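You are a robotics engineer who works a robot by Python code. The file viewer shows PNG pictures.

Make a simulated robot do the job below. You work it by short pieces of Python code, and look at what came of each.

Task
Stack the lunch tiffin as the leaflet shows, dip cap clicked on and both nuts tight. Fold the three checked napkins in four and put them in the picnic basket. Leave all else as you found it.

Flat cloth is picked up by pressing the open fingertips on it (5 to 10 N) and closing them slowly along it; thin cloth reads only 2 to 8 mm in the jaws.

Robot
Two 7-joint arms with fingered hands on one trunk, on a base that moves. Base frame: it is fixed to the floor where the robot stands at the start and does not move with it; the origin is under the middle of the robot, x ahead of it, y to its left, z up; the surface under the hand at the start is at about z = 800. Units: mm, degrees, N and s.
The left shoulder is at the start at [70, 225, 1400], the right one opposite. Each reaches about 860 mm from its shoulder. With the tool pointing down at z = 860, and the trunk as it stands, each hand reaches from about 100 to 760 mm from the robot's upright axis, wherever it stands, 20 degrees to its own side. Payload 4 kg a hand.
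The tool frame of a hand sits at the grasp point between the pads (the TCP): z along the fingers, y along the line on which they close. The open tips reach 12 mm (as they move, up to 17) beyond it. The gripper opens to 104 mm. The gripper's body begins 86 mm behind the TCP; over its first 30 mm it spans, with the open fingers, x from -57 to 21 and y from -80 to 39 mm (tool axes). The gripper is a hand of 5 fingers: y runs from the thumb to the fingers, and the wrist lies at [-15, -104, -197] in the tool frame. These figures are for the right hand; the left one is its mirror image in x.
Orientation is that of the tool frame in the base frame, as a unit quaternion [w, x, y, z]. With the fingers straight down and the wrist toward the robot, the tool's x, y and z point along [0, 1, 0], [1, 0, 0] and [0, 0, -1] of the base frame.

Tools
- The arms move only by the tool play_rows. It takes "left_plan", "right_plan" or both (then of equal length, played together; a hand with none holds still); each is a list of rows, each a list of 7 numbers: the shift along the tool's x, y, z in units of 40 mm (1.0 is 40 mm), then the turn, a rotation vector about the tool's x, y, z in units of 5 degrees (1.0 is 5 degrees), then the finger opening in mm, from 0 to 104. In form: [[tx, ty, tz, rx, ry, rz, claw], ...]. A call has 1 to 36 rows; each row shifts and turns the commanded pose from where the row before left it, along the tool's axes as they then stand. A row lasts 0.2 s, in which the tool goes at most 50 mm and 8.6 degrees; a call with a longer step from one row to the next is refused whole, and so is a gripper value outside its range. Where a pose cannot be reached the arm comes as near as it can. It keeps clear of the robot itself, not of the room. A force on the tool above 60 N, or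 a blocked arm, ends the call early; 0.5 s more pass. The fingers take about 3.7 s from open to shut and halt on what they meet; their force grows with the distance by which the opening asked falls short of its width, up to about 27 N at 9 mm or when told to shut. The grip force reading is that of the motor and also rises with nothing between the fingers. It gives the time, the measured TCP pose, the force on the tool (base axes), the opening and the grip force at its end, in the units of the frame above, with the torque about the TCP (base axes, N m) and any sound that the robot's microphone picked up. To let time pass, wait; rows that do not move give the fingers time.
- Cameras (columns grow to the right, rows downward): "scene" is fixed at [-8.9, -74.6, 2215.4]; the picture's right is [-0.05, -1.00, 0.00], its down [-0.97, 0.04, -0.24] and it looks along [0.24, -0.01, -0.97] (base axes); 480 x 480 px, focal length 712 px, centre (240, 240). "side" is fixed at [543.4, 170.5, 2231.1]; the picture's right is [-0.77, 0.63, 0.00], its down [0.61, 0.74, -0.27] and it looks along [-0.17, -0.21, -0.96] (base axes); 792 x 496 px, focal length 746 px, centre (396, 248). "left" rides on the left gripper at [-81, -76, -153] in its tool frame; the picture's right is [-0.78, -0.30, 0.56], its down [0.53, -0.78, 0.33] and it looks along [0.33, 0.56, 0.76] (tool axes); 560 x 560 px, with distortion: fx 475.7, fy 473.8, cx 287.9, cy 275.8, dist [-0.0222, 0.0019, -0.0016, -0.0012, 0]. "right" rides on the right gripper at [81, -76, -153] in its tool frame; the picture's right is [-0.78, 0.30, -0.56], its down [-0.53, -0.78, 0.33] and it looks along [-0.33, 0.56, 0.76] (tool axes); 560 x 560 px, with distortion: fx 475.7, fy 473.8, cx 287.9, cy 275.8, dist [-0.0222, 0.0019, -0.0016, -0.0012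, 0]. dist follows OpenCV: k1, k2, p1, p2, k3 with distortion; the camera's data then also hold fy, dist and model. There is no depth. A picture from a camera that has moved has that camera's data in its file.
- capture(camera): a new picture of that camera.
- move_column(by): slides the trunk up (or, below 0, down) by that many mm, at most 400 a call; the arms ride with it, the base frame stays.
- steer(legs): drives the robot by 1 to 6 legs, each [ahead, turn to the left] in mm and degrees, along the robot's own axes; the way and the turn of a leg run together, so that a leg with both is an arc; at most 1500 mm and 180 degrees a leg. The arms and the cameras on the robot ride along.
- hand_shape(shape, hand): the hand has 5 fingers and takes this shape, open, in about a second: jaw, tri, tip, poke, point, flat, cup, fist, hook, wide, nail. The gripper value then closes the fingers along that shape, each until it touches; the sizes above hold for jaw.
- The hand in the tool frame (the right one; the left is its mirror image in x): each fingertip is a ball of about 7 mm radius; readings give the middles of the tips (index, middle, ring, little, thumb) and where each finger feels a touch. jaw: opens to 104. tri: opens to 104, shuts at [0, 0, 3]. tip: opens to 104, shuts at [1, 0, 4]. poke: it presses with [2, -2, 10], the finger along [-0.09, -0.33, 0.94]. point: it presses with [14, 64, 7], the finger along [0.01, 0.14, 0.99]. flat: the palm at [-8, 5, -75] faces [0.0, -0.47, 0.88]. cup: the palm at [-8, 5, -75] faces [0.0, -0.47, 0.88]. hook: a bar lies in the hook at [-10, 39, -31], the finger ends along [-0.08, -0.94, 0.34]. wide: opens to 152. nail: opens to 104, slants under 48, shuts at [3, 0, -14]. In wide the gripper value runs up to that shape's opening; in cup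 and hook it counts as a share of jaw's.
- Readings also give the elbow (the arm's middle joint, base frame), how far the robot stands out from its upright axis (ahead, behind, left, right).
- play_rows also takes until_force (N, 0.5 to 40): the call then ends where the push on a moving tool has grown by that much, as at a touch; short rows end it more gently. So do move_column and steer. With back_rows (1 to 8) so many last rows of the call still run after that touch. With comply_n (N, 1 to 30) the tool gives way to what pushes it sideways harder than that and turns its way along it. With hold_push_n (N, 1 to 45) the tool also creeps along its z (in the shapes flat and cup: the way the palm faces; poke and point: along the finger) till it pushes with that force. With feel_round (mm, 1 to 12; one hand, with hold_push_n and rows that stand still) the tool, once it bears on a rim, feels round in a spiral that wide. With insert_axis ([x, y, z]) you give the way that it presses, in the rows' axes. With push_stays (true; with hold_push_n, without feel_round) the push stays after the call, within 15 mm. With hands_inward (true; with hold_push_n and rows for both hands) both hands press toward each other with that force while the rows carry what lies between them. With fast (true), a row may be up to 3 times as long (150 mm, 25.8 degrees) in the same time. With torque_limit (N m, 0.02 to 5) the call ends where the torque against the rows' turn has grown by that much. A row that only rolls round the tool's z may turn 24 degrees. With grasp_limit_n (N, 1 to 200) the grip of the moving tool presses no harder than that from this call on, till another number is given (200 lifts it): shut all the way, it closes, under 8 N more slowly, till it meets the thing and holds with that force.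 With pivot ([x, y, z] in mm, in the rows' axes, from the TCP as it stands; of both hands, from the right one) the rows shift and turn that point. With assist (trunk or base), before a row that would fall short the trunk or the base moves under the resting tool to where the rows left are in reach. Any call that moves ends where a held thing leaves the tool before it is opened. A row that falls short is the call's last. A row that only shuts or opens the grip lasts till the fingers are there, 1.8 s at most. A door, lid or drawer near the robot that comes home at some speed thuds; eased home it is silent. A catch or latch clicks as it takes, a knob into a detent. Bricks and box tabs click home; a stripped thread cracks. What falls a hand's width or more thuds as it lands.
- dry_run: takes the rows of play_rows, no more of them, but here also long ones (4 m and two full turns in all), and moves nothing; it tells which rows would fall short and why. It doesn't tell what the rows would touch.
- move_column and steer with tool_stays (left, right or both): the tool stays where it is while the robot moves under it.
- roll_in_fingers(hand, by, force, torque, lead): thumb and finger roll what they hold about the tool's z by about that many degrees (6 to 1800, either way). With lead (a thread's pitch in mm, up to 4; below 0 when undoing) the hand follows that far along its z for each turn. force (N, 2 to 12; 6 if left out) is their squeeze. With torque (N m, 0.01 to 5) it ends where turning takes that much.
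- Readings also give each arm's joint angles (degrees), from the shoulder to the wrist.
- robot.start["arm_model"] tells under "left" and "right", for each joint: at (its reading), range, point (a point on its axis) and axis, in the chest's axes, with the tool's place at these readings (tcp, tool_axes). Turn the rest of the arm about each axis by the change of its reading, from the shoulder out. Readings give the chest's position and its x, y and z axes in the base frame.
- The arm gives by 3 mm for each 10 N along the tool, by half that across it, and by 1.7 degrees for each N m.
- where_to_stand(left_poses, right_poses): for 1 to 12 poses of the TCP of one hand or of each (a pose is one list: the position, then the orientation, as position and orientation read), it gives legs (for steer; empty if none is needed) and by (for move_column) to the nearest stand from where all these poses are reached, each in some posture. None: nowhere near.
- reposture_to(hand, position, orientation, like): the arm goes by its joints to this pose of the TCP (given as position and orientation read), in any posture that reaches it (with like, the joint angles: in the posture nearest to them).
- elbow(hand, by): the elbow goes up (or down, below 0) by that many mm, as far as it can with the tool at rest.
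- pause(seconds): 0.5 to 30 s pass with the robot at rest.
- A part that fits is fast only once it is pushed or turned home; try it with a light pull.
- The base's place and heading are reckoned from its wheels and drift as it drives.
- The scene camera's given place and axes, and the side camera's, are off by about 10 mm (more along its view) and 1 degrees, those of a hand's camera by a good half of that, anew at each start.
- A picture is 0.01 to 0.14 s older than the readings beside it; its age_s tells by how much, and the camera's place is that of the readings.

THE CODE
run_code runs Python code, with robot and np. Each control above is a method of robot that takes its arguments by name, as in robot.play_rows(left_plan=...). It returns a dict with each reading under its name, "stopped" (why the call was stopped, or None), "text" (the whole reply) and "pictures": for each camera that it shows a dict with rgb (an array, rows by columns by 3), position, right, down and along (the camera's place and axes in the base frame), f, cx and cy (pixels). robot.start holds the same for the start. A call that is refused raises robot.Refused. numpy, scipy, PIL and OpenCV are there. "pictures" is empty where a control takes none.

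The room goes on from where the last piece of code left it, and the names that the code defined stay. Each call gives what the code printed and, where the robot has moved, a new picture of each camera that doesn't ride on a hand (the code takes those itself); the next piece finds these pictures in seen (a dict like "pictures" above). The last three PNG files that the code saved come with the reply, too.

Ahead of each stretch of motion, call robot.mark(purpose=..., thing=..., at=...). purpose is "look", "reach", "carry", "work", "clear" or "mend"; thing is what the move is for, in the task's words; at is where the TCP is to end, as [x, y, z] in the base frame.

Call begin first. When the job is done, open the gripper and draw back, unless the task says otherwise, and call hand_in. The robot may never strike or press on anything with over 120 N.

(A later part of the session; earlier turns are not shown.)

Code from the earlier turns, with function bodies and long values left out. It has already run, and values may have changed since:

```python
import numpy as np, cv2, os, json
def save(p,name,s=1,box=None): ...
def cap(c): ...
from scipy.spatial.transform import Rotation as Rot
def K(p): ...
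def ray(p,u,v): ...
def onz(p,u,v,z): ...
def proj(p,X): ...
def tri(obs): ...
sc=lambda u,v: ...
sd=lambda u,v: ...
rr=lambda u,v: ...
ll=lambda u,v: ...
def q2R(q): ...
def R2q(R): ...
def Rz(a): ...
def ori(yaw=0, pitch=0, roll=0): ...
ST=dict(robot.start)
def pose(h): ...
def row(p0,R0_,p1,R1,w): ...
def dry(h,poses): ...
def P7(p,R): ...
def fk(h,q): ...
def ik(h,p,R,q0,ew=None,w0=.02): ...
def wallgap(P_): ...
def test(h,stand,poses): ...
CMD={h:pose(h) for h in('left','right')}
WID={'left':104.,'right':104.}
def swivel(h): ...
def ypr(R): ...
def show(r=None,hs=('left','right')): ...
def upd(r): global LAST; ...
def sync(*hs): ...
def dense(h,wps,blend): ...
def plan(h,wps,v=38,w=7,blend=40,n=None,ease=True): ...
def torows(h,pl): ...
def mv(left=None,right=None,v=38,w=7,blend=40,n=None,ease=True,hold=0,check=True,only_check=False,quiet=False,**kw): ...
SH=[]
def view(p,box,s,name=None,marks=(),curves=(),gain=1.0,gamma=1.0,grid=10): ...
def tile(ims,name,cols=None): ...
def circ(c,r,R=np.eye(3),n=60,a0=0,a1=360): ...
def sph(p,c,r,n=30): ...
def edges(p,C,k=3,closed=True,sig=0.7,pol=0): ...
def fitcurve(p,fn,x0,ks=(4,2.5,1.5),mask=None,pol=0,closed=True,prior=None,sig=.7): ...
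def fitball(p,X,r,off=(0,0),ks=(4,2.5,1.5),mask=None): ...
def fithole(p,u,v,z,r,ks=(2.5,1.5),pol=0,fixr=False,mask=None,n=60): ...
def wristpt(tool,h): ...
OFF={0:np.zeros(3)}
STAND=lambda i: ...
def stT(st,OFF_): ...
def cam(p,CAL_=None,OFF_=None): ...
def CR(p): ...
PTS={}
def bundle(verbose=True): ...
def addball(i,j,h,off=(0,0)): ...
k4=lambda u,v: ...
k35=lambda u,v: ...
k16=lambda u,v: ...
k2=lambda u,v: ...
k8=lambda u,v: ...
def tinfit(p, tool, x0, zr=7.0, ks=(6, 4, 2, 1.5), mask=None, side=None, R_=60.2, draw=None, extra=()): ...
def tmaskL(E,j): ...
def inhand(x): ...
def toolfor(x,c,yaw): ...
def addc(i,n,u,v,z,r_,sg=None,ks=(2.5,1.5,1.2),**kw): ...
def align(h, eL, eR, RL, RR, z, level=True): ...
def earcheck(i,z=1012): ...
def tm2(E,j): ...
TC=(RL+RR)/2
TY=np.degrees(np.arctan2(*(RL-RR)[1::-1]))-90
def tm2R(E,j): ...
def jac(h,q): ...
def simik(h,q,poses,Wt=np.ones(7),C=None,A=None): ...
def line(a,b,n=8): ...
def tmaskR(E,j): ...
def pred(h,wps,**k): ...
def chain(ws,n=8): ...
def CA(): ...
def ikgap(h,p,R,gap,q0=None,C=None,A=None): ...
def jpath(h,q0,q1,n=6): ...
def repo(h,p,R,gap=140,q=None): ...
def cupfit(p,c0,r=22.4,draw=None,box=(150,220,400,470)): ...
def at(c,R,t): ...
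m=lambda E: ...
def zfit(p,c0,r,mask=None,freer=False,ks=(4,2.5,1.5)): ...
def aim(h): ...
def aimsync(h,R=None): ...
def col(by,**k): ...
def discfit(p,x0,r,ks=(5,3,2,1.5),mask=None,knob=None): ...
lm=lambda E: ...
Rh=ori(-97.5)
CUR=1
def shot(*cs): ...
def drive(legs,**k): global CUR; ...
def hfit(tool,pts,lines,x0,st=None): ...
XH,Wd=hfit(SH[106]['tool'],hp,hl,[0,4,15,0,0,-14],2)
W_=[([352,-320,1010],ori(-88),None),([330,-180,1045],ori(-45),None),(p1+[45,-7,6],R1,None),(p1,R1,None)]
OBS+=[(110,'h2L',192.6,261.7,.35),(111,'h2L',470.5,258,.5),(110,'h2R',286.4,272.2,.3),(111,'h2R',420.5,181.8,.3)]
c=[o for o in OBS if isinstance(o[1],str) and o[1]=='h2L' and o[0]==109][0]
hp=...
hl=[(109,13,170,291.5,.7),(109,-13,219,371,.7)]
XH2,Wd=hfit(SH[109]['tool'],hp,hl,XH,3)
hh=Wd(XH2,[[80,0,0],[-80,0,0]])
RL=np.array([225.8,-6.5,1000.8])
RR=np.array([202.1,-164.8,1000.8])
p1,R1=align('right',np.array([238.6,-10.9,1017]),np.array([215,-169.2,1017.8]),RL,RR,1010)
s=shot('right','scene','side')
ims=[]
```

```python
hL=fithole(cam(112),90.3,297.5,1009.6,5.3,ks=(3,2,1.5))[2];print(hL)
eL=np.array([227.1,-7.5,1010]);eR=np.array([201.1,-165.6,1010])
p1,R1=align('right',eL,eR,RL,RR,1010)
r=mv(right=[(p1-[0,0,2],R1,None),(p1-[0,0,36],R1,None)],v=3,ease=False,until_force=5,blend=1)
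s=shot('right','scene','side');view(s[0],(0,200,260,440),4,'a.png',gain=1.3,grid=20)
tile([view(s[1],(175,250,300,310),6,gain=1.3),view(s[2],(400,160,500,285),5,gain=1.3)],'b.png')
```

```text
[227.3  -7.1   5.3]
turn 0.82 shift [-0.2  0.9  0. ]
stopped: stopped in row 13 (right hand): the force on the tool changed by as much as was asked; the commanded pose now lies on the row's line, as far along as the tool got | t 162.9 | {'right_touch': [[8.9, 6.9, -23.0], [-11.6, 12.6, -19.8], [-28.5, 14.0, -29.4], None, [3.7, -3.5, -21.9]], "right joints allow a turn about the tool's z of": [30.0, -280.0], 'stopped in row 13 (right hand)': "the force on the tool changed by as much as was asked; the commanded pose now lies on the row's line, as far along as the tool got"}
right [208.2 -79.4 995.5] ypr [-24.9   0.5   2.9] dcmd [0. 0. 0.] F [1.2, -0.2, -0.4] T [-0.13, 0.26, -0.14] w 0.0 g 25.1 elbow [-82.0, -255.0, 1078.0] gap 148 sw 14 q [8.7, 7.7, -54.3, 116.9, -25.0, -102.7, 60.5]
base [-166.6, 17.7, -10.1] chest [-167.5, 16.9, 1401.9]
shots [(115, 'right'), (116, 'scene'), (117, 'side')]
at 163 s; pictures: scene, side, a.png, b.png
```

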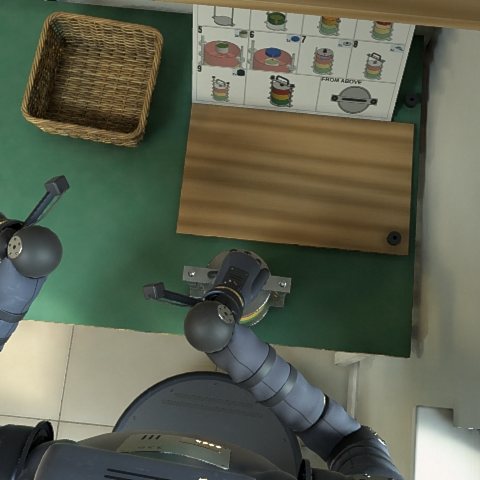

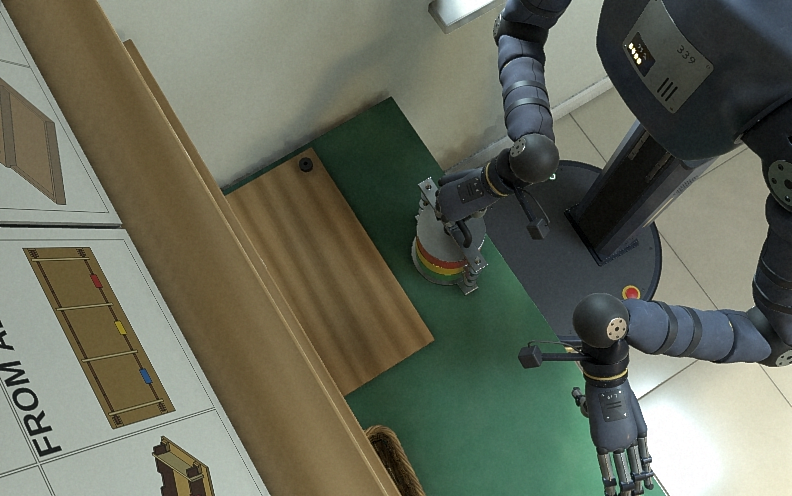

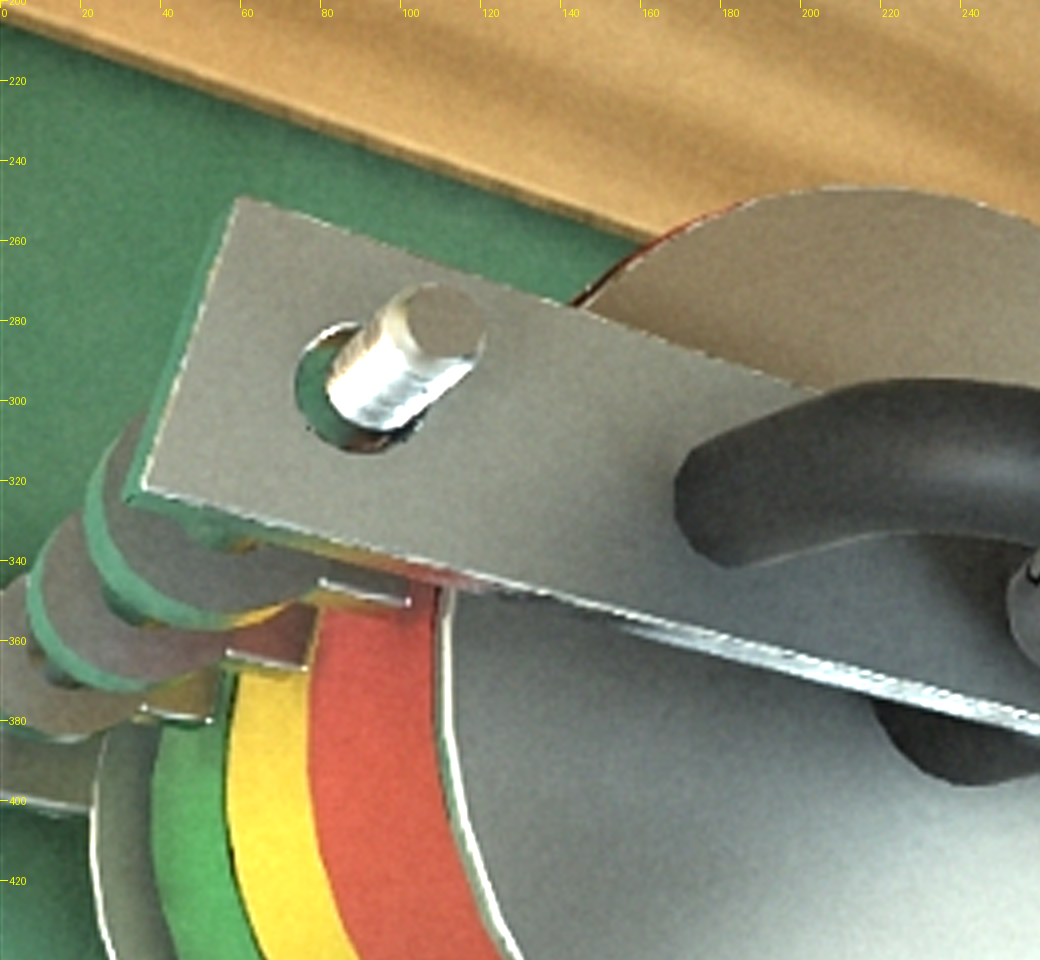

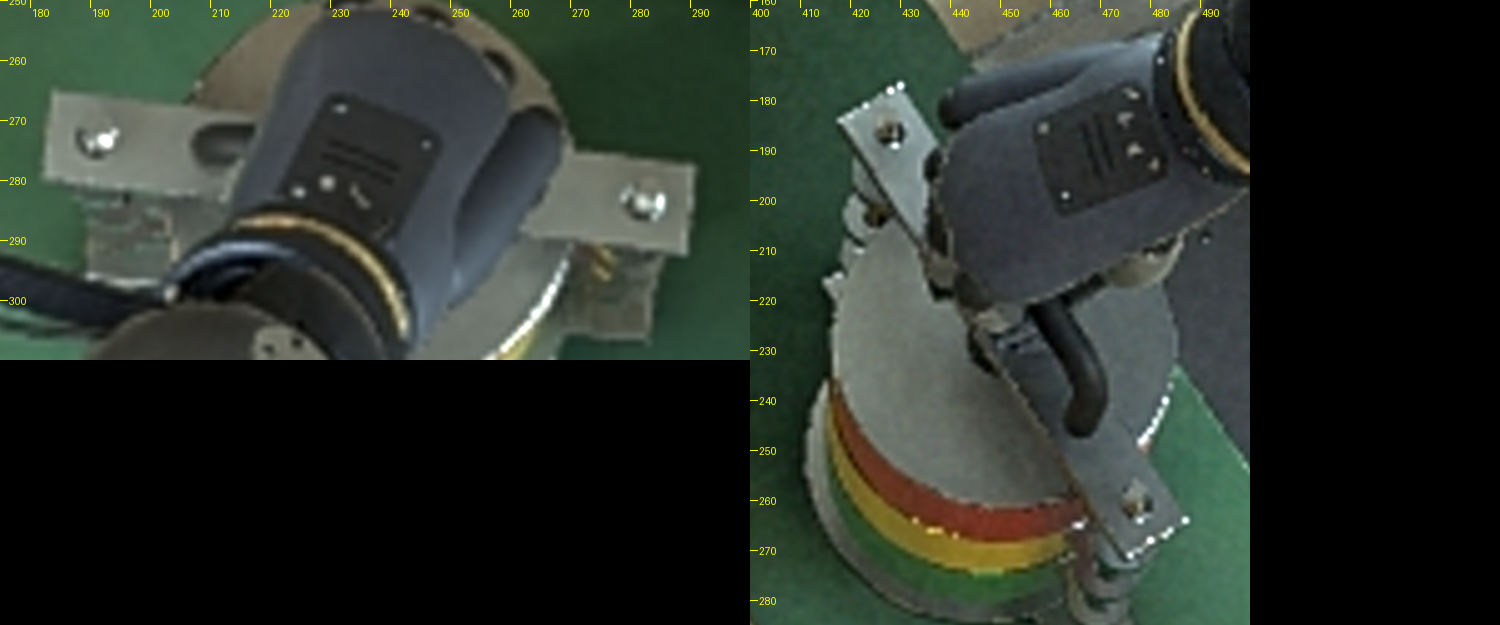

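```python
aimsync('right',R1);p0=CMD['right'][0].copy()
robot.mark(purpose='clear',thing='handle',at=[240,-100,1060])
mv(right=[(None,None,42)],hold=1)
mv(right=[(p0+[0,0,55],None,None),(p0+[40,-25,68],None,None)],v=25,blend=20)
robot.mark(purpose='reach',thing='first nut',at=[315,-403,821])
upd(robot.hand_shape(shape='tip',hand='right'));WID['right']=104;print(ST['right_fingertips'])
n1=PTS['nut1h'].copy();print(n1);Rn=ori(-30)
NW=[([330,-260,1020],Rn,None),([n1[0],n1[1]+6,930],Rn,50),([n1[0]+.6,n1[1]+1.3,858],Rn,50)]
pred('right',NW)
qb,e=ikgap('right',np.array([n1[0],n1[1]+8,930]),Rn,110);print(qb,e);jpath('right',ST['right_joint angles'],qb)
s=shot('right','scene','side');save(s[0],'a.png',1.6)
```

```text
stopped: None | t 164.8 | {'left_mean force': [-0.8, 0.47, 1.17], 'right_mean force': [1.09, -0.21, -0.32], 'right_touch': [None, None, [-28.2, 18.5, -28.6], None, None], "right joints allow a turn about the tool's z of": [30.0, -280.0]}
right [208.  -79.4 995.8] ypr [-24.9   0.6   2.8] dcmd [0.4 0.3 0.6] F [1.3, -0.3, -0.6] T [-0.05, 0.21, -0.1] w 42.8 g 0.0 elbow [-83.0, -255.0, 1078.0] gap 148 sw 14 q [8.7, 7.7, -54.3, 116.9, -25.1, -102.8, 60.5]
base [-166.6, 17.7, -10.1] chest [-167.7, 16.9, 1401.9]
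stopped: None | t 166.5 | {"right joints allow a turn about the tool's z of": [20.0, -270.0]}
right [ 248.2 -104.8 1063.4] ypr [-24.9   0.5   2.8] dcmd [ 0.6 -0.1  0.2] F [-1.0, 1.7, 0.1] T [-0.4, -0.03, -0.12] w 42.8 g 0.1 elbow [-32.0, -251.0, 1091.0] gap 158 sw 17 q [17.1, 5.2, -47.0, 120.1, -19.3, -110.6, 51.7]
base [-166.6, 17.7, -10.1] chest [-167.5, 16.7, 1402.0]
[[-0.5, 54.7, 2.3], [-8.6, -3.1, -44.1], [-23.7, -6.5, -55.6], [-35.9, -9.8, -60.9], [0.4, -59.6, 1.7]]
[ 314.8 -403.9  822.9]
pred gaps [147, 131, 115, 100, 87, 72, 55, 40, 28, 19, 22, 29, 33] end q [ 11.2  26.8 -20.5  79.5   4.7 -52.7  42.9] elbow [ -87.5 -370.4 1113.8]
[  8.2  11.4   1.8  92.9  -1.  -66.4  20.1] 0.00014568236491777694
[ 248. -104. 1064.] [-25.   1.   3.] elbow [ -32. -251. 1091.] 158
[ 276. -140. 1042.] [-25.  -1.   3.] elbow [ -40. -258. 1089.] 151
[ 298. -181. 1020.] [-25.  -2.   3.] elbow [ -48. -265. 1088.] 143
[ 314. -229.  996.] [-25.  -2.   2.] elbow [ -56. -272. 1087.] 135
[ 322. -281.  973.] [-26.  -2.   2.] elbow [ -65. -279. 1086.] 126
[ 323. -337.  951.] [-28.  -1.   1.] elbow [ -74. -286. 1085.] 118
[ 315. -396.  930.] [-30.  -0.   0.] elbow [ -84. -293. 1085.] 110
shots [(118, 'right'), (119, 'scene'), (120, 'side')]
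at 167 s; pictures: scene, side, a.png
```

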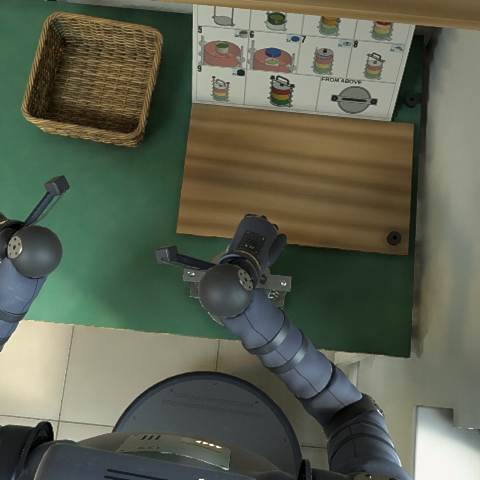

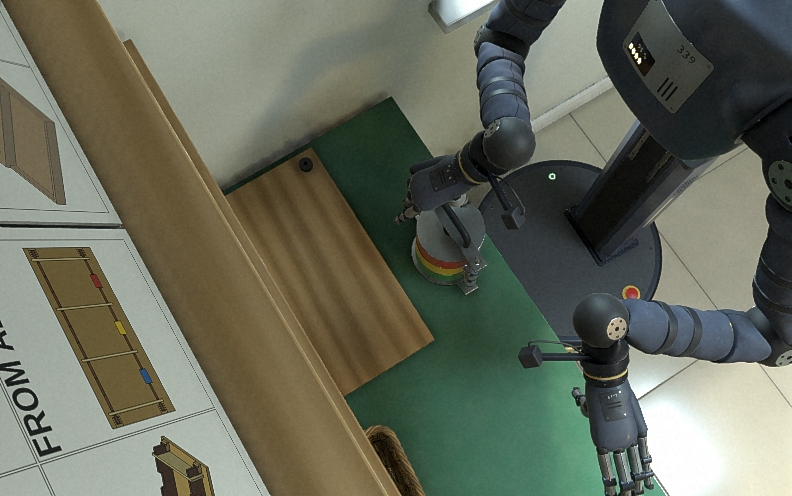

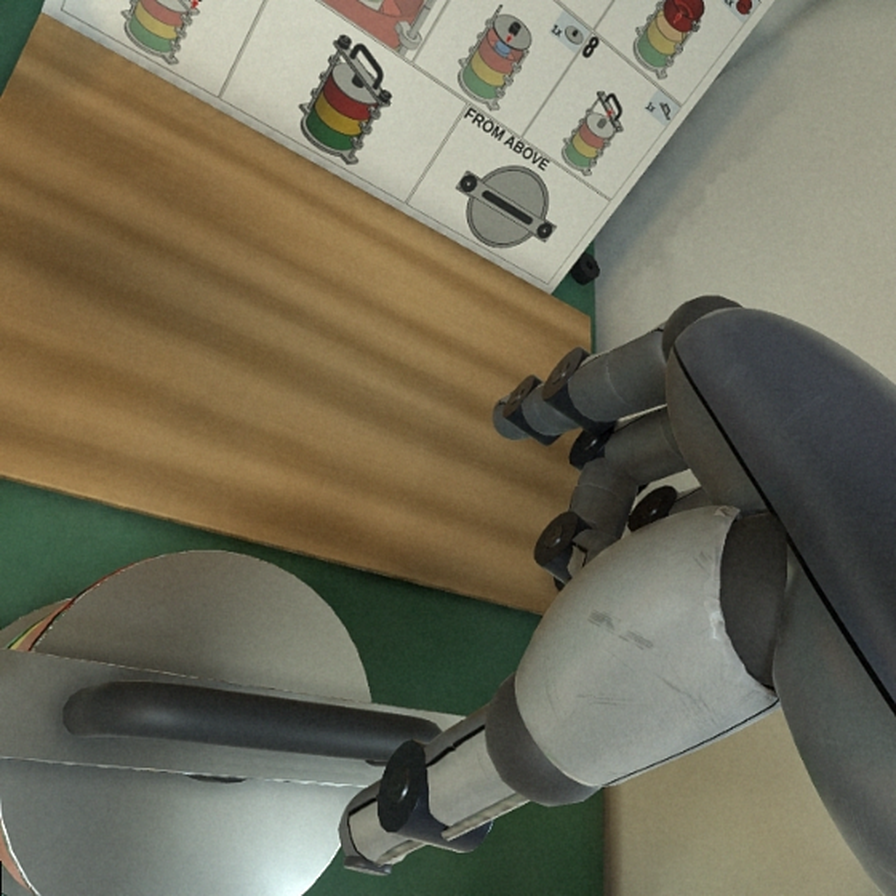

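```python
repo('right',[n1[0],n1[1]+8,950],Rn,112)
aimsync('right',Rn)
mv(right=[([n1[0]+.6,n1[1]+1.3,858],Rn,50)],v=25,hold=1)
s=shot('right');p=cam(s);tp,tR=pose('right');print(ST['right_fingertips'])
view(p,(150,250,370,470),4.5,'a.png',curves=[proj(p,circ(n1,13.5)),proj(p,circ([n1[0],n1[1],809.5],13.5)),proj(p,circ(n1,4,n=16))]+[sph(p,tp+tR@np.array(t),7) for t in ST['right_fingertips']],gain=2.2,grid=20)
```

```text
stopped: None | t 169.5 | {}
right [ 314.9 -395.7  950.1] ypr [-29.8  -0.1  -0.1] dcmd [0.1 0.2 0.1] F [0.7, 1.4, -1.2] T [-0.16, 0.24, -0.15] w 95.4 g 0.0 elbow [-80.0, -291.0, 1085.0] gap 112 sw 12 q [8.9, 10.7, 3.1, 95.9, -0.8, -70.1, 18.3]
base [-166.6, 17.7, -10.1] chest [-167.5, 17.0, 1401.8]
stopped: None | t 171.5 | {"right joints allow a turn about the tool's z of": [110.0, -110.0]}
right [ 315.2 -402.2  857.5] ypr [-29.8  -0.1  -0.1] dcmd [-0.2  0.4 -0.5] F [1.1, 1.5, -0.2] T [-0.31, 0.18, -0.06] w 39.0 g 0.2 elbow [-85.0, -298.0, 1085.0] gap 105 sw 17 q [8.3, 12.4, -0.9, 79.6, -1.3, -53.3, 23.1]
base [-166.6, 17.7, -10.1] chest [-167.6, 16.6, 1401.5]
shots [(121, 'right')]
[[1.1, 23.1, 2.9], [-8.8, -3.9, -48.8], [-25.4, -7.0, -56.9], [-36.2, -8.6, -62.6], [-0.2, -25.1, 1.9]]
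at 172 s; pictures: scene, side, a.png
```

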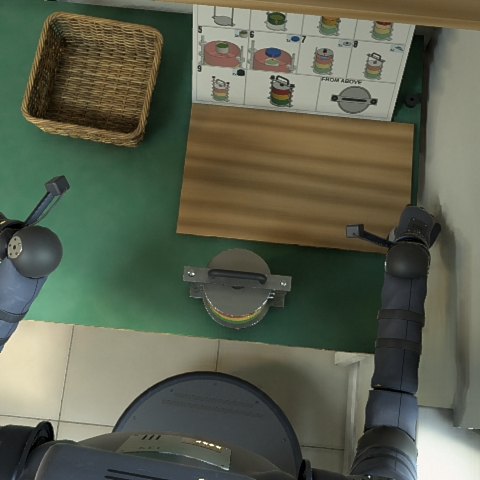

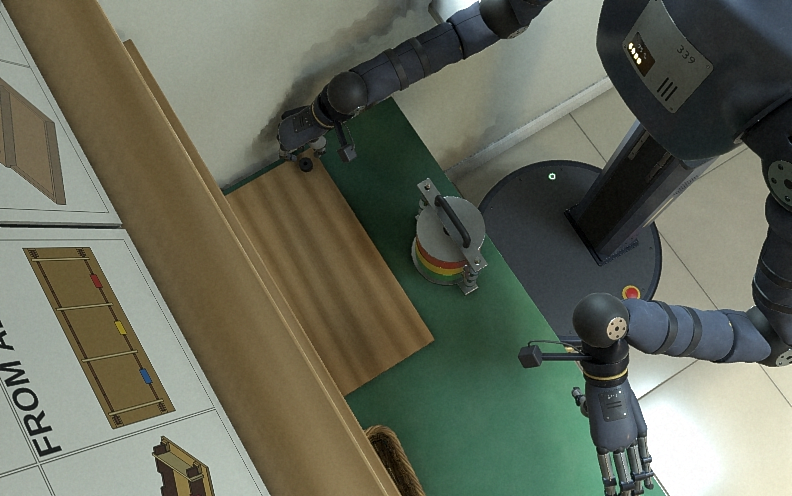

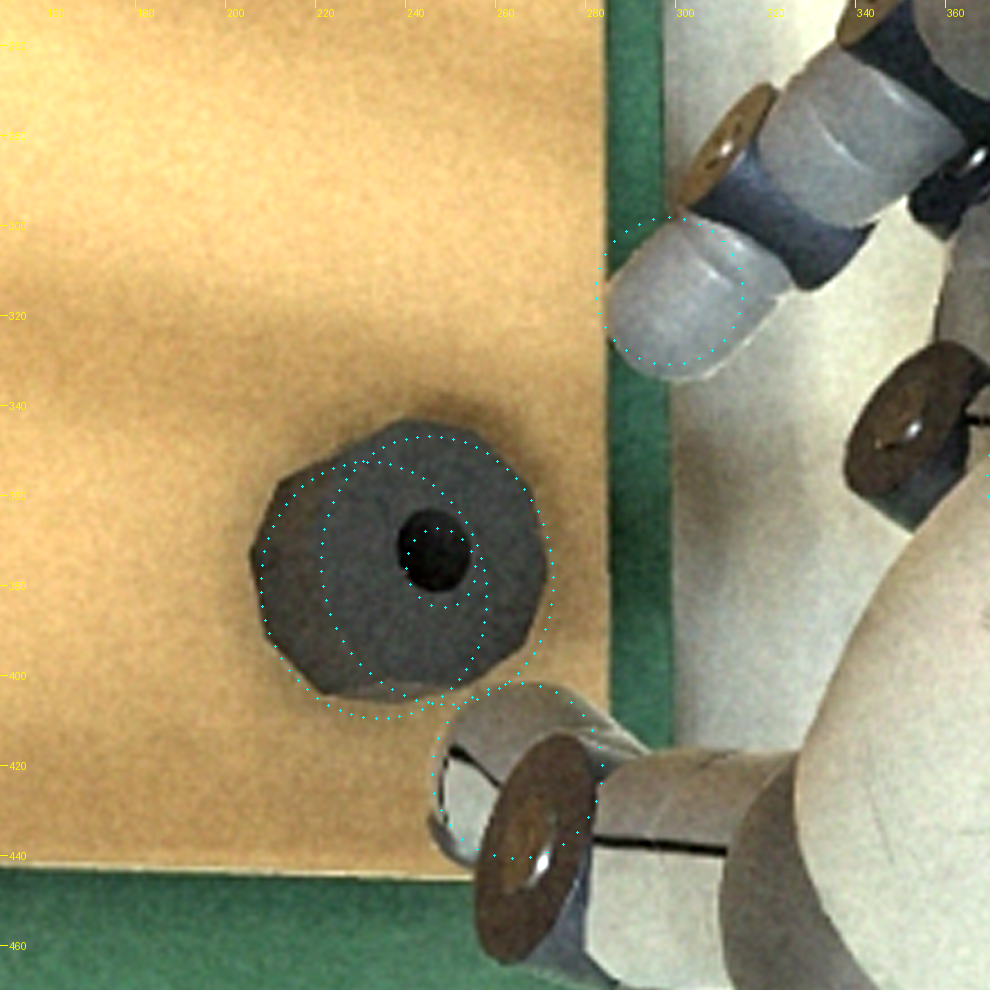

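```python
ims=[];addc(121,'nut1h',246.5,372.3,822.5,4,ks=(3,2,1.5));bundle(False);n1=PTS['nut1h'].copy();print(n1,OFF)
def toO(X,st=None):
    A,t=stT(st or CUR,OFF);return A.T@(np.array(X,float)-t)
nx=toO(onz(cam(121),*OBS[-1][2:4],n1[2]));print(nx)
pn=np.array([nx[0],nx[1],820.3])-Rn@[0.5,-0.5,0]
mv(right=[(pn+[0,0,20],Rn,56),(pn,Rn,56)],v=14,hold=1,blend=10);print(ST['right_fingertips'])
mv(right=[(None,None,14)],hold=3,grasp_limit_n=10);print(ST['right_fingertips'])
robot.mark(purpose='carry',thing='first nut',at=[202,-165,1008])
mv(right=[(pn+[0,0,25],None,None)],v=12)
s=shot('right');p=cam(s);tp,tR=pose('right');c0=p['position']*0+stT(CUR,OFF)[0]@(tp+tR@[0.5,-.5,-2.2])+stT(CUR,OFF)[1]
view(p,(220,280,360,420),7,'a.png',curves=[proj(p,circ(c0,13.7)),proj(p,circ(c0-[0,0,13],13.7)),proj(p,circ(c0,4,n=16))],gain=2.2,grid=20)
```

```text
nut1h 121 [246.4 372.2] [ 316.8 -403.4    4.2] 1.0
[ 315.3 -404.1  822. ] {0: array([-0.1,  0.7, -0. ]), 2: array([-1.2, -1.2,  0.1]), 3: array([-1.1, -1.7, -0.1])}
[ 317.  -402.4  822. ]
stopped: None | t 173.2 | {"right joints allow a turn about the tool's z of": [90.0, -90.0]}
right [ 317.  -402.2  819.9] ypr [-29.8  -0.1  -0.1] dcmd [-0.2  0.9 -0.4] F [1.8, 1.5, -1.6] T [-0.24, 0.21, -0.14] w 56.0 g 0.0 elbow [-77.0, -299.0, 1088.0] gap 105 sw 18 q [9.8, 12.5, -2.9, 70.8, -2.3, -46.0, 25.5]
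base [-166.6, 17.7, -10.1] chest [-167.5, 17.0, 1402.2]
[[-0.1, 34.7, 3.2], [-8.7, -4.1, -46.3], [-24.5, -7.5, -55.3], [-36.4, -8.4, -61.9], [-0.1, -35.4, 3.4]]
stopped: None | t 175.3 | {'left_mean force': [0.31, -0.4, 1.34], 'right_mean force': [1.59, 1.72, -1.07], 'right_touch': [[1.4, 12.6, 4.4], None, None, None, [-1.4, -14.6, 2.8]], "right joints allow a turn about the tool's z of": [90.0, -90.0]}
right [ 316.9 -402.6  820. ] ypr [-29.8  -0.1  -0.1] dcmd [-0.3  0.5 -0.3] F [1.2, 1.9, -1.2] T [-0.4, 0.21, -0.24] w 23.8 g 9.6 elbow [-77.0, -299.0, 1088.0] gap 105 sw 18 q [9.8, 12.5, -2.8, 70.8, -2.2, -46.0, 25.5]
base [-166.6, 17.7, -10.1] chest [-167.6, 16.8, 1402.2]
[[-0.2, 16.3, 3.9], [-7.1, -4.2, -57.3], [-25.6, -6.0, -65.8], [-37.3, -6.2, -70.4], [0.0, -19.7, 2.8]]
stopped: None | t 176.5 | {'right_touch': [[1.7, 11.1, 3.5], None, None, None, [-1.3, -14.8, 2.5]], "right joints allow a turn about the tool's z of": [100.0, -100.0]}
right [ 317.1 -402.3  844.7] ypr [-29.8  -0.1  -0.1] dcmd [-0.1  0.8 -0.6] F [1.8, 0.8, -1.3] T [-0.15, 0.21, -0.3] w 23.8 g 10.4 elbow [-82.0, -302.0, 1088.0] gap 101 sw 18 q [9.0, 13.1, -2.5, 76.4, -1.3, -50.7, 24.9]
base [-166.6, 17.7, -10.1] chest [-167.6, 16.8, 1402.2]
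shots [(122, 'right')]
at 176 s; pictures: scene, side, a.png
```

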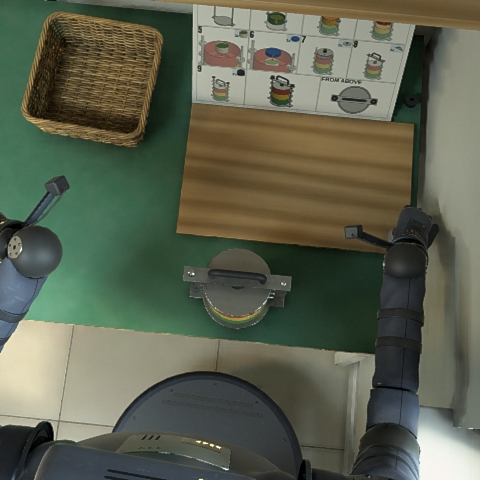

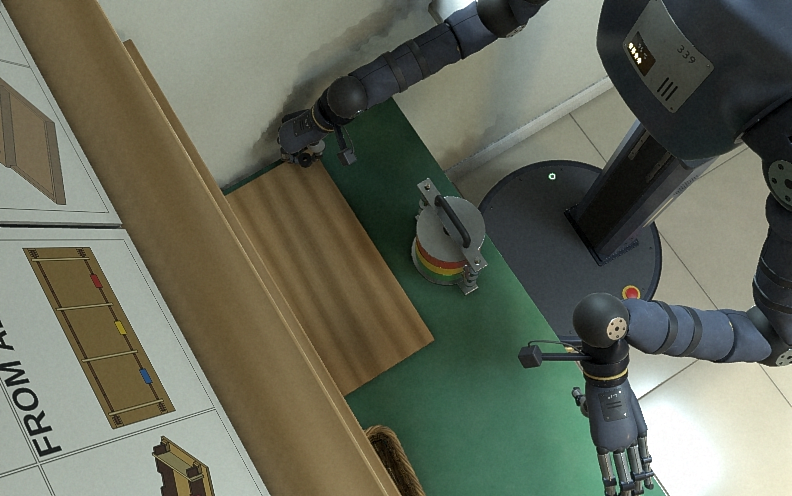

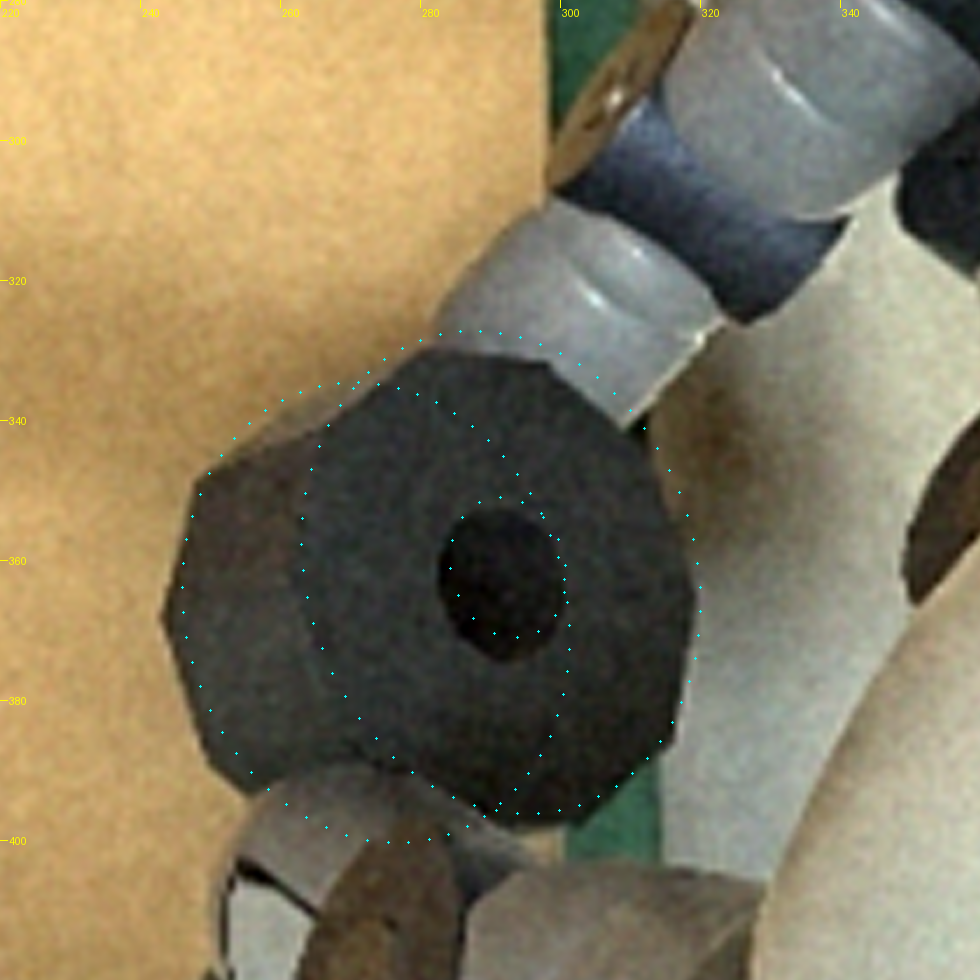

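```python
def nutin(p,u=291.5,v=363.2,zt=-2.,ks=(3,2,1.5)):
    q=cam(p);A,t=stT(STAND(p['id']),OFF);tp,tR=A@p['tool'][0]+t,A@p['tool'][1]
    o,d=ray(q,u,v);o=tR.T@(o-tp);d=tR.T@d;X=o+d*(zt-o[2])/d[2]
    x,qq=fitcurve(q,lambda x:proj(q,tp+circ([x[0],x[1],zt],x[2],n=40)@tR.T),[X[0],X[1],4.2],ks);print('nut in tool',x,round(qq,2));return np.array([x[0],x[1],zt])
nin=nutin(SH[122]);Rt=ori(-18);rr=toO(RR);print(rr)
p1=at([rr[0],rr[1],1042],Rt,nin)
W_=[([312,-390,930],None,None),([265,-240,1045],ori(-22),None),(p1+[0,0,3],Rt,None),(p1,Rt,None)]
pred('right',W_);mv(right=W_,blend=40,hold=1)
s=shot('right','scene','side');p=cam(s[0]);nin=nutin(s[0])
view(p,(170,300,340,470),6,'a.png',curves=[proj(p,circ(RR,3.1,n=16))],gain=1.5,grid=20)
```

```text
nut in tool [ 0.5 -1.5  4.3] 1.0
[ 203.3 -163.3 1000.8]
pred gaps [100, 98, 99, 104, 112, 121, 131, 142, 153, 161, 167, 169] end q [ -5.    3.3 -26.8 131.8 -19.6 -94.   28.2] elbow [-150.4 -225.  1072.1]
stopped: None | t 179.4 | {'right_touch': [[0.8, 11.4, 3.8], None, None, None, [-0.7, -15.3, 3.5]], "right joints allow a turn about the tool's z of": [40.0, -270.0]}
right [ 203.7 -163.3 1039.8] ypr [-18.2  -0.1  -0.1] dcmd [-0.9  0.9 -0.2] F [-0.2, 1.7, -1.6] T [-0.29, -0.01, -0.07] w 23.8 g 10.1 elbow [-129.0, -282.0, 1078.0] gap 115 sw 13 q [0.6, 12.9, -33.5, 131.9, -14.1, -97.6, 39.7]
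base [-166.6, 17.7, -10.1] chest [-167.7, 17.2, 1401.9]
shots [(123, 'right'), (124, 'scene'), (125, 'side')]
nut in tool [ 0.3 -1.3  4.3] 1.0
at 179 s; pictures: scene, side, a.png
```

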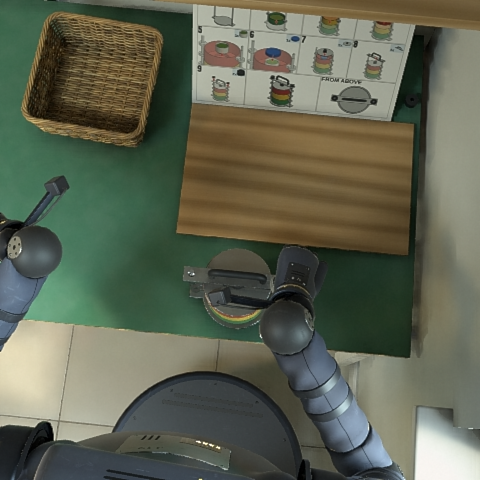

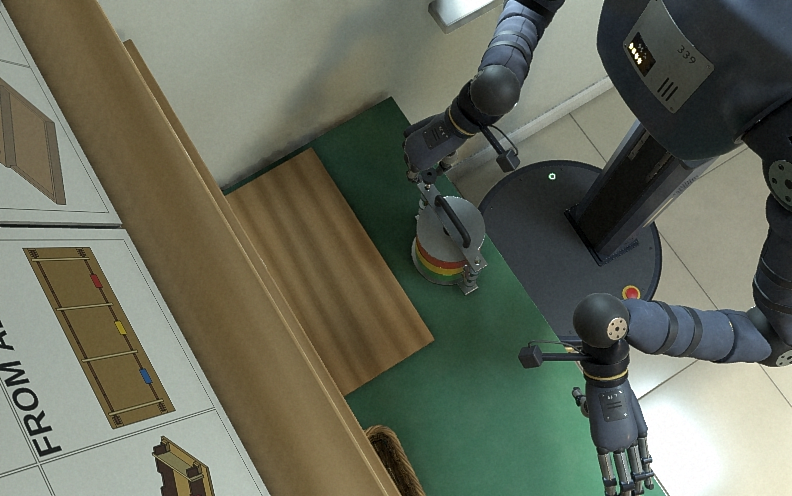

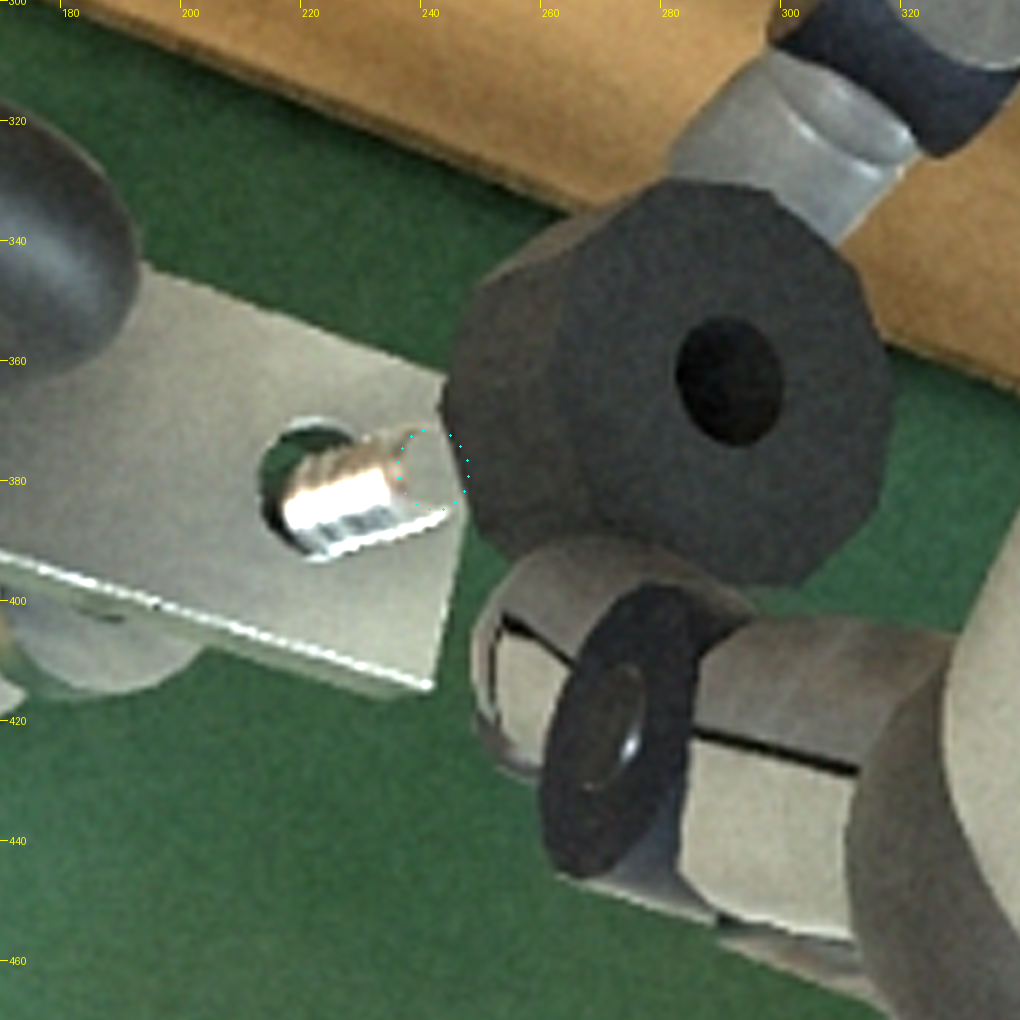

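```python
p0=CMD['right'][0]+[0.5,-0.4,0]
mv(right=[([p0[0],p0[1],1015],None,None)],v=12,hold=1)
tp,tR=pose('right');d=rr-(tp+tR@nin);print('off',d[:2]);p0=CMD['right'][0]+[d[0],d[1],0]
r=mv(right=[(p0-[0,0,1],None,None),(p0-[0,0,24],None,None)],v=2,ease=False,until_force=5,blend=.5)
s=shot('right');p=cam(s);nutin(s)
view(p,(190,300,340,450),6,'a.png',gain=1.6,grid=20)
```

```text
stopped: None | t 180.4 | {'right_touch': [[0.7, 11.9, 4.1], None, None, None, [-1.2, -15.3, 2.3]], "right joints allow a turn about the tool's z of": [50.0, -270.0]}
right [ 205.  -164.5 1014.6] ypr [-18.2  -0.2  -0.1] dcmd [-0.1  0.1 -0.4] F [-0.2, 0.8, -2.4] T [-0.09, -0.03, -0.11] w 23.8 g 10.1 elbow [-142.0, -285.0, 1079.0] gap 110 sw 13 q [-1.6, 13.8, -33.5, 128.7, -14.5, -92.4, 41.1]
base [-166.6, 17.7, -10.1] chest [-167.6, 16.9, 1401.9]
off [-0.5  0.5]
stopped: stopped in row 11 (right hand): the force on the tool changed by as much as was asked; the commanded pose now lies on the row's line, as far along as the tool got | t 183.1 | {'right_touch': [[1.6, 12.5, 3.9], None, None, None, [-1.3, -15.5, 2.0]], "right joints allow a turn about the tool's z of": [50.0, -270.0], 'stopped in row 11 (right hand)': "the force on the tool changed by as much as was asked; the commanded pose now lies on the row's line, as far along as the tool got"}
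right [ 204.6 -163.8  999.1] ypr [-18.2  -0.2  -0.1] dcmd [0. 0. 0.] F [0.4, 1.9, 0.8] T [-0.37, 0.02, -0.14] w 24.1 g 10.3 elbow [-150.0, -286.0, 1079.0] gap 108 sw 13 q [-2.9, 14.2, -33.7, 126.8, -15.1, -89.3, 42.1]
base [-166.6, 17.7, -10.1] chest [-167.8, 16.8, 1401.9]
shots [(126, 'right')]
nut in tool [-0.  -1.2  3. ] 1.0
at 183 s; pictures: scene, side, a.png
```

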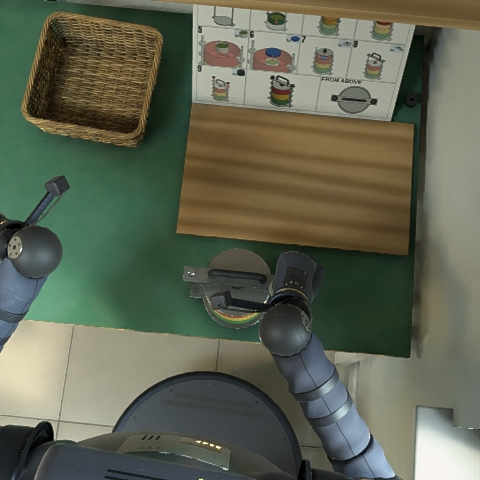

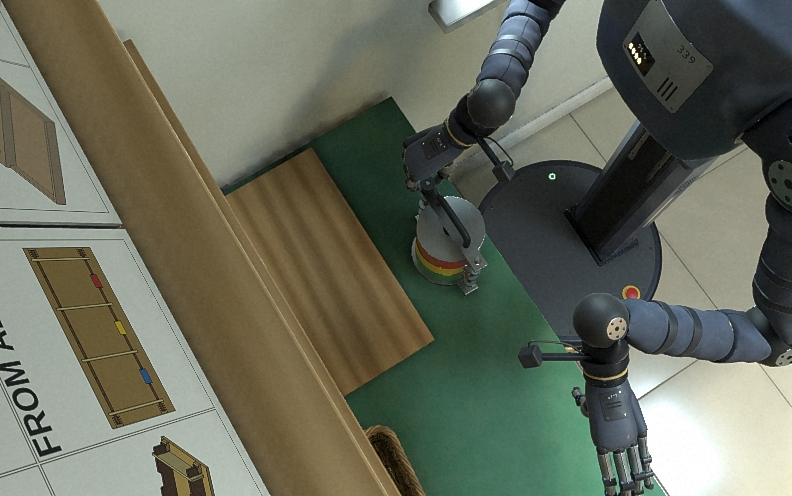

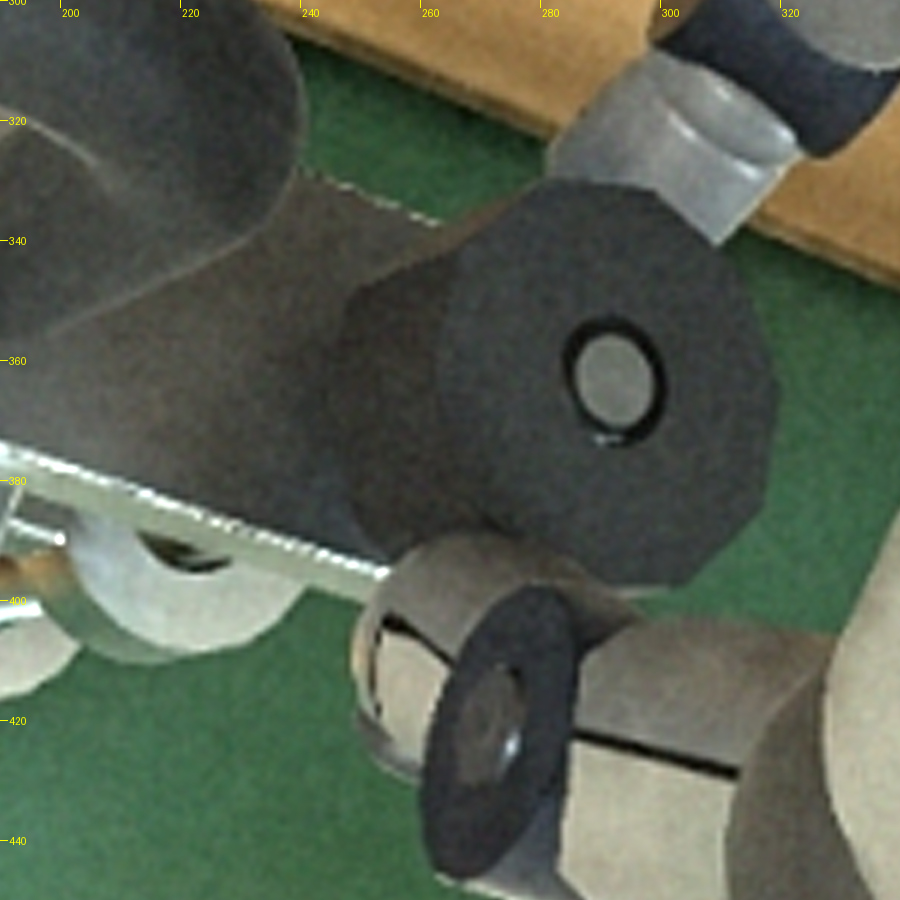

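```python
robot.mark(purpose='work',thing='first nut',at=[204,-164,993])
def roll(by,**k):
    r=upd(robot.roll_in_fingers(hand='right',by=by,**k));show(r,('right',));return r
r=roll(540,force=6,lead=2.0)
s=shot('right','scene');p=cam(s[0])
view(p,(190,300,340,450),6,'a.png',gain=1.6,grid=20);print(r['text'].split('\n')[-8:])
```

```text
stopped: None | t 211.4 | {'fingers rolled': 543.0, 'strokes': 14}
right [ 204.6 -163.5  996.1] ypr [-18.2  -0.2  -0.1] dcmd [ 0.   0.3 -3. ] F [1.7, 0.5, -1.7] T [-0.14, 0.26, -0.26] w 30.8 g 0.0 elbow [-151.0, -286.0, 1079.0] gap 108 sw 13 q [-3.1, 14.2, -33.7, 126.4, -15.2, -88.8, 42.3]
base [-166.6, 17.7, -10.1] chest [-167.6, 16.8, 1401.9]
shots [(127, 'right'), (128, 'scene')]
['right_elbow: [-151.0, -286.0, 1079.0]', 'trunk travel left (down, up): [-897.0, 43.0]', 'robot x, y, heading: [-166.6, 17.7, -10.1]', 'stands out: [450.0, 270.0, 480.0, 370.0]', 'chest position: [-167.6, 16.8, 1401.9]', 'chest axes: [[0.9848, -0.1739, -0.0001], [0.1739, 0.9848, -0.0001], [0.0001, 0.0, 1.0]]', 'fingers rolled: 543.0', 'strokes: 14']
at 211 s; pictures: scene, side, a.png
```

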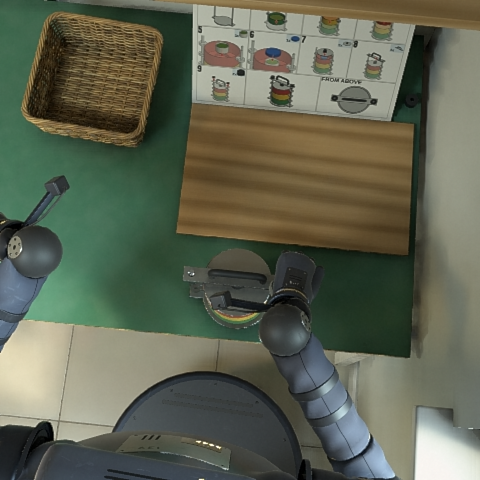

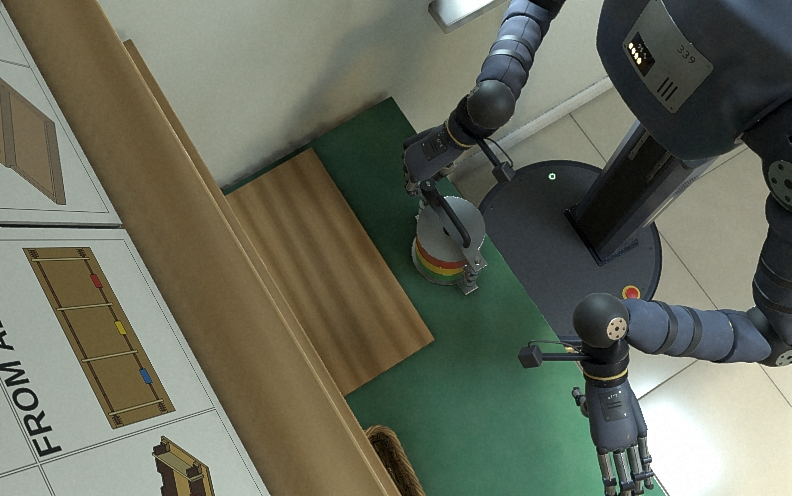

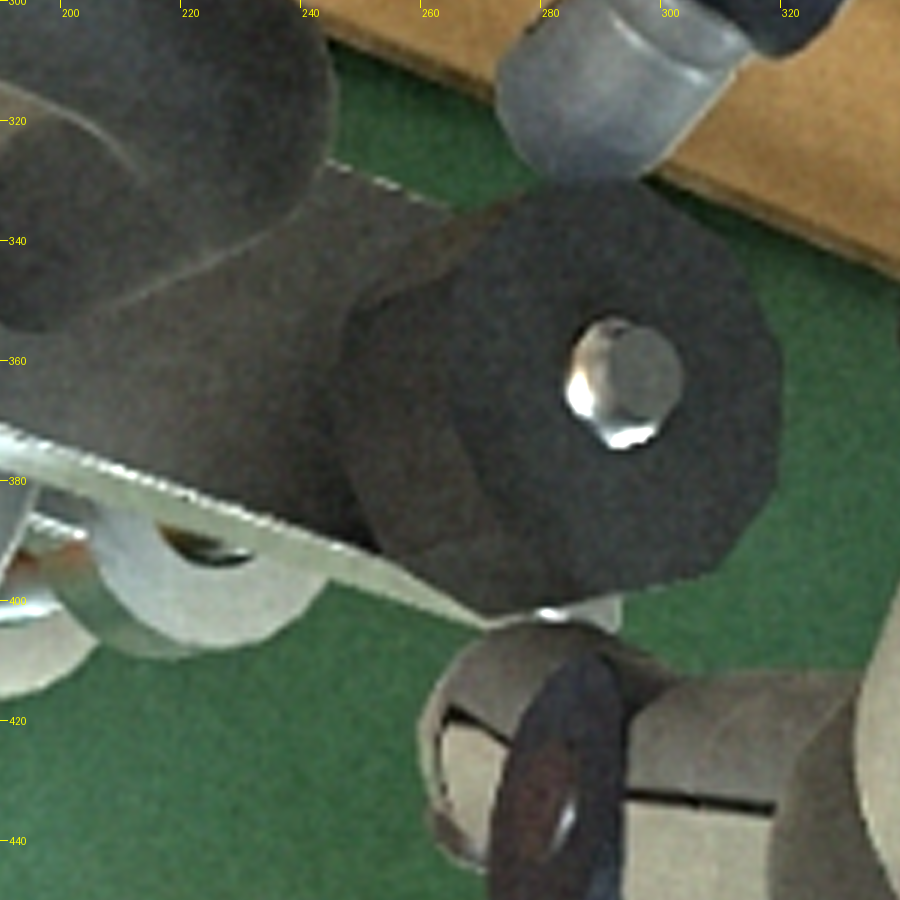

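```python
r=roll(720,force=8,lead=2.0,torque=0.25)
s=shot('right','scene','side');p=cam(s[0])
tile([view(SH[i],(60,250,360,450),3,gain=1.6,grid=20) for i in(127,s[0]['id'])],'a.png');print(r['text'].split('\n')[-4:])
tile([view(SH[i],(400,160,500,300),5,gain=1.3) for i in(125,s[2]['id'])],'b.png')
```

```text
stopped: the arm was blocked (forearm on something outside); the commanded pose is now the measured one | t 238.7 | {'the right forearm leant on something, up to 21 N': '', 'stops so far': 1, 'fingers rolled': 314.0, 'strokes': 8}
right [ 203.1 -161.3  993.3] ypr [41.2  0.4  0.2] dcmd [-1.5  2.5 -5.8] F [0.8, 1.7, -0.9] T [-0.23, 0.07, -0.08] w 33.1 g 0.0 elbow [-118.0, -417.0, 1140.0] gap -17 sw 47 q [8.3, 37.9, -35.6, 122.0, 39.0, -65.1, -4.6]
base [-166.6, 17.7, -10.1] chest [-168.3, 17.4, 1401.9]
shots [(129, 'right'), (130, 'scene'), (131, 'side')]
['stops so far: 1', 'stopped: the arm was blocked (forearm on something outside); the commanded pose is now the measured one', 'fingers rolled: 314.0', 'strokes: 8']
at 239 s; pictures: scene, side, a.png, b.png
```

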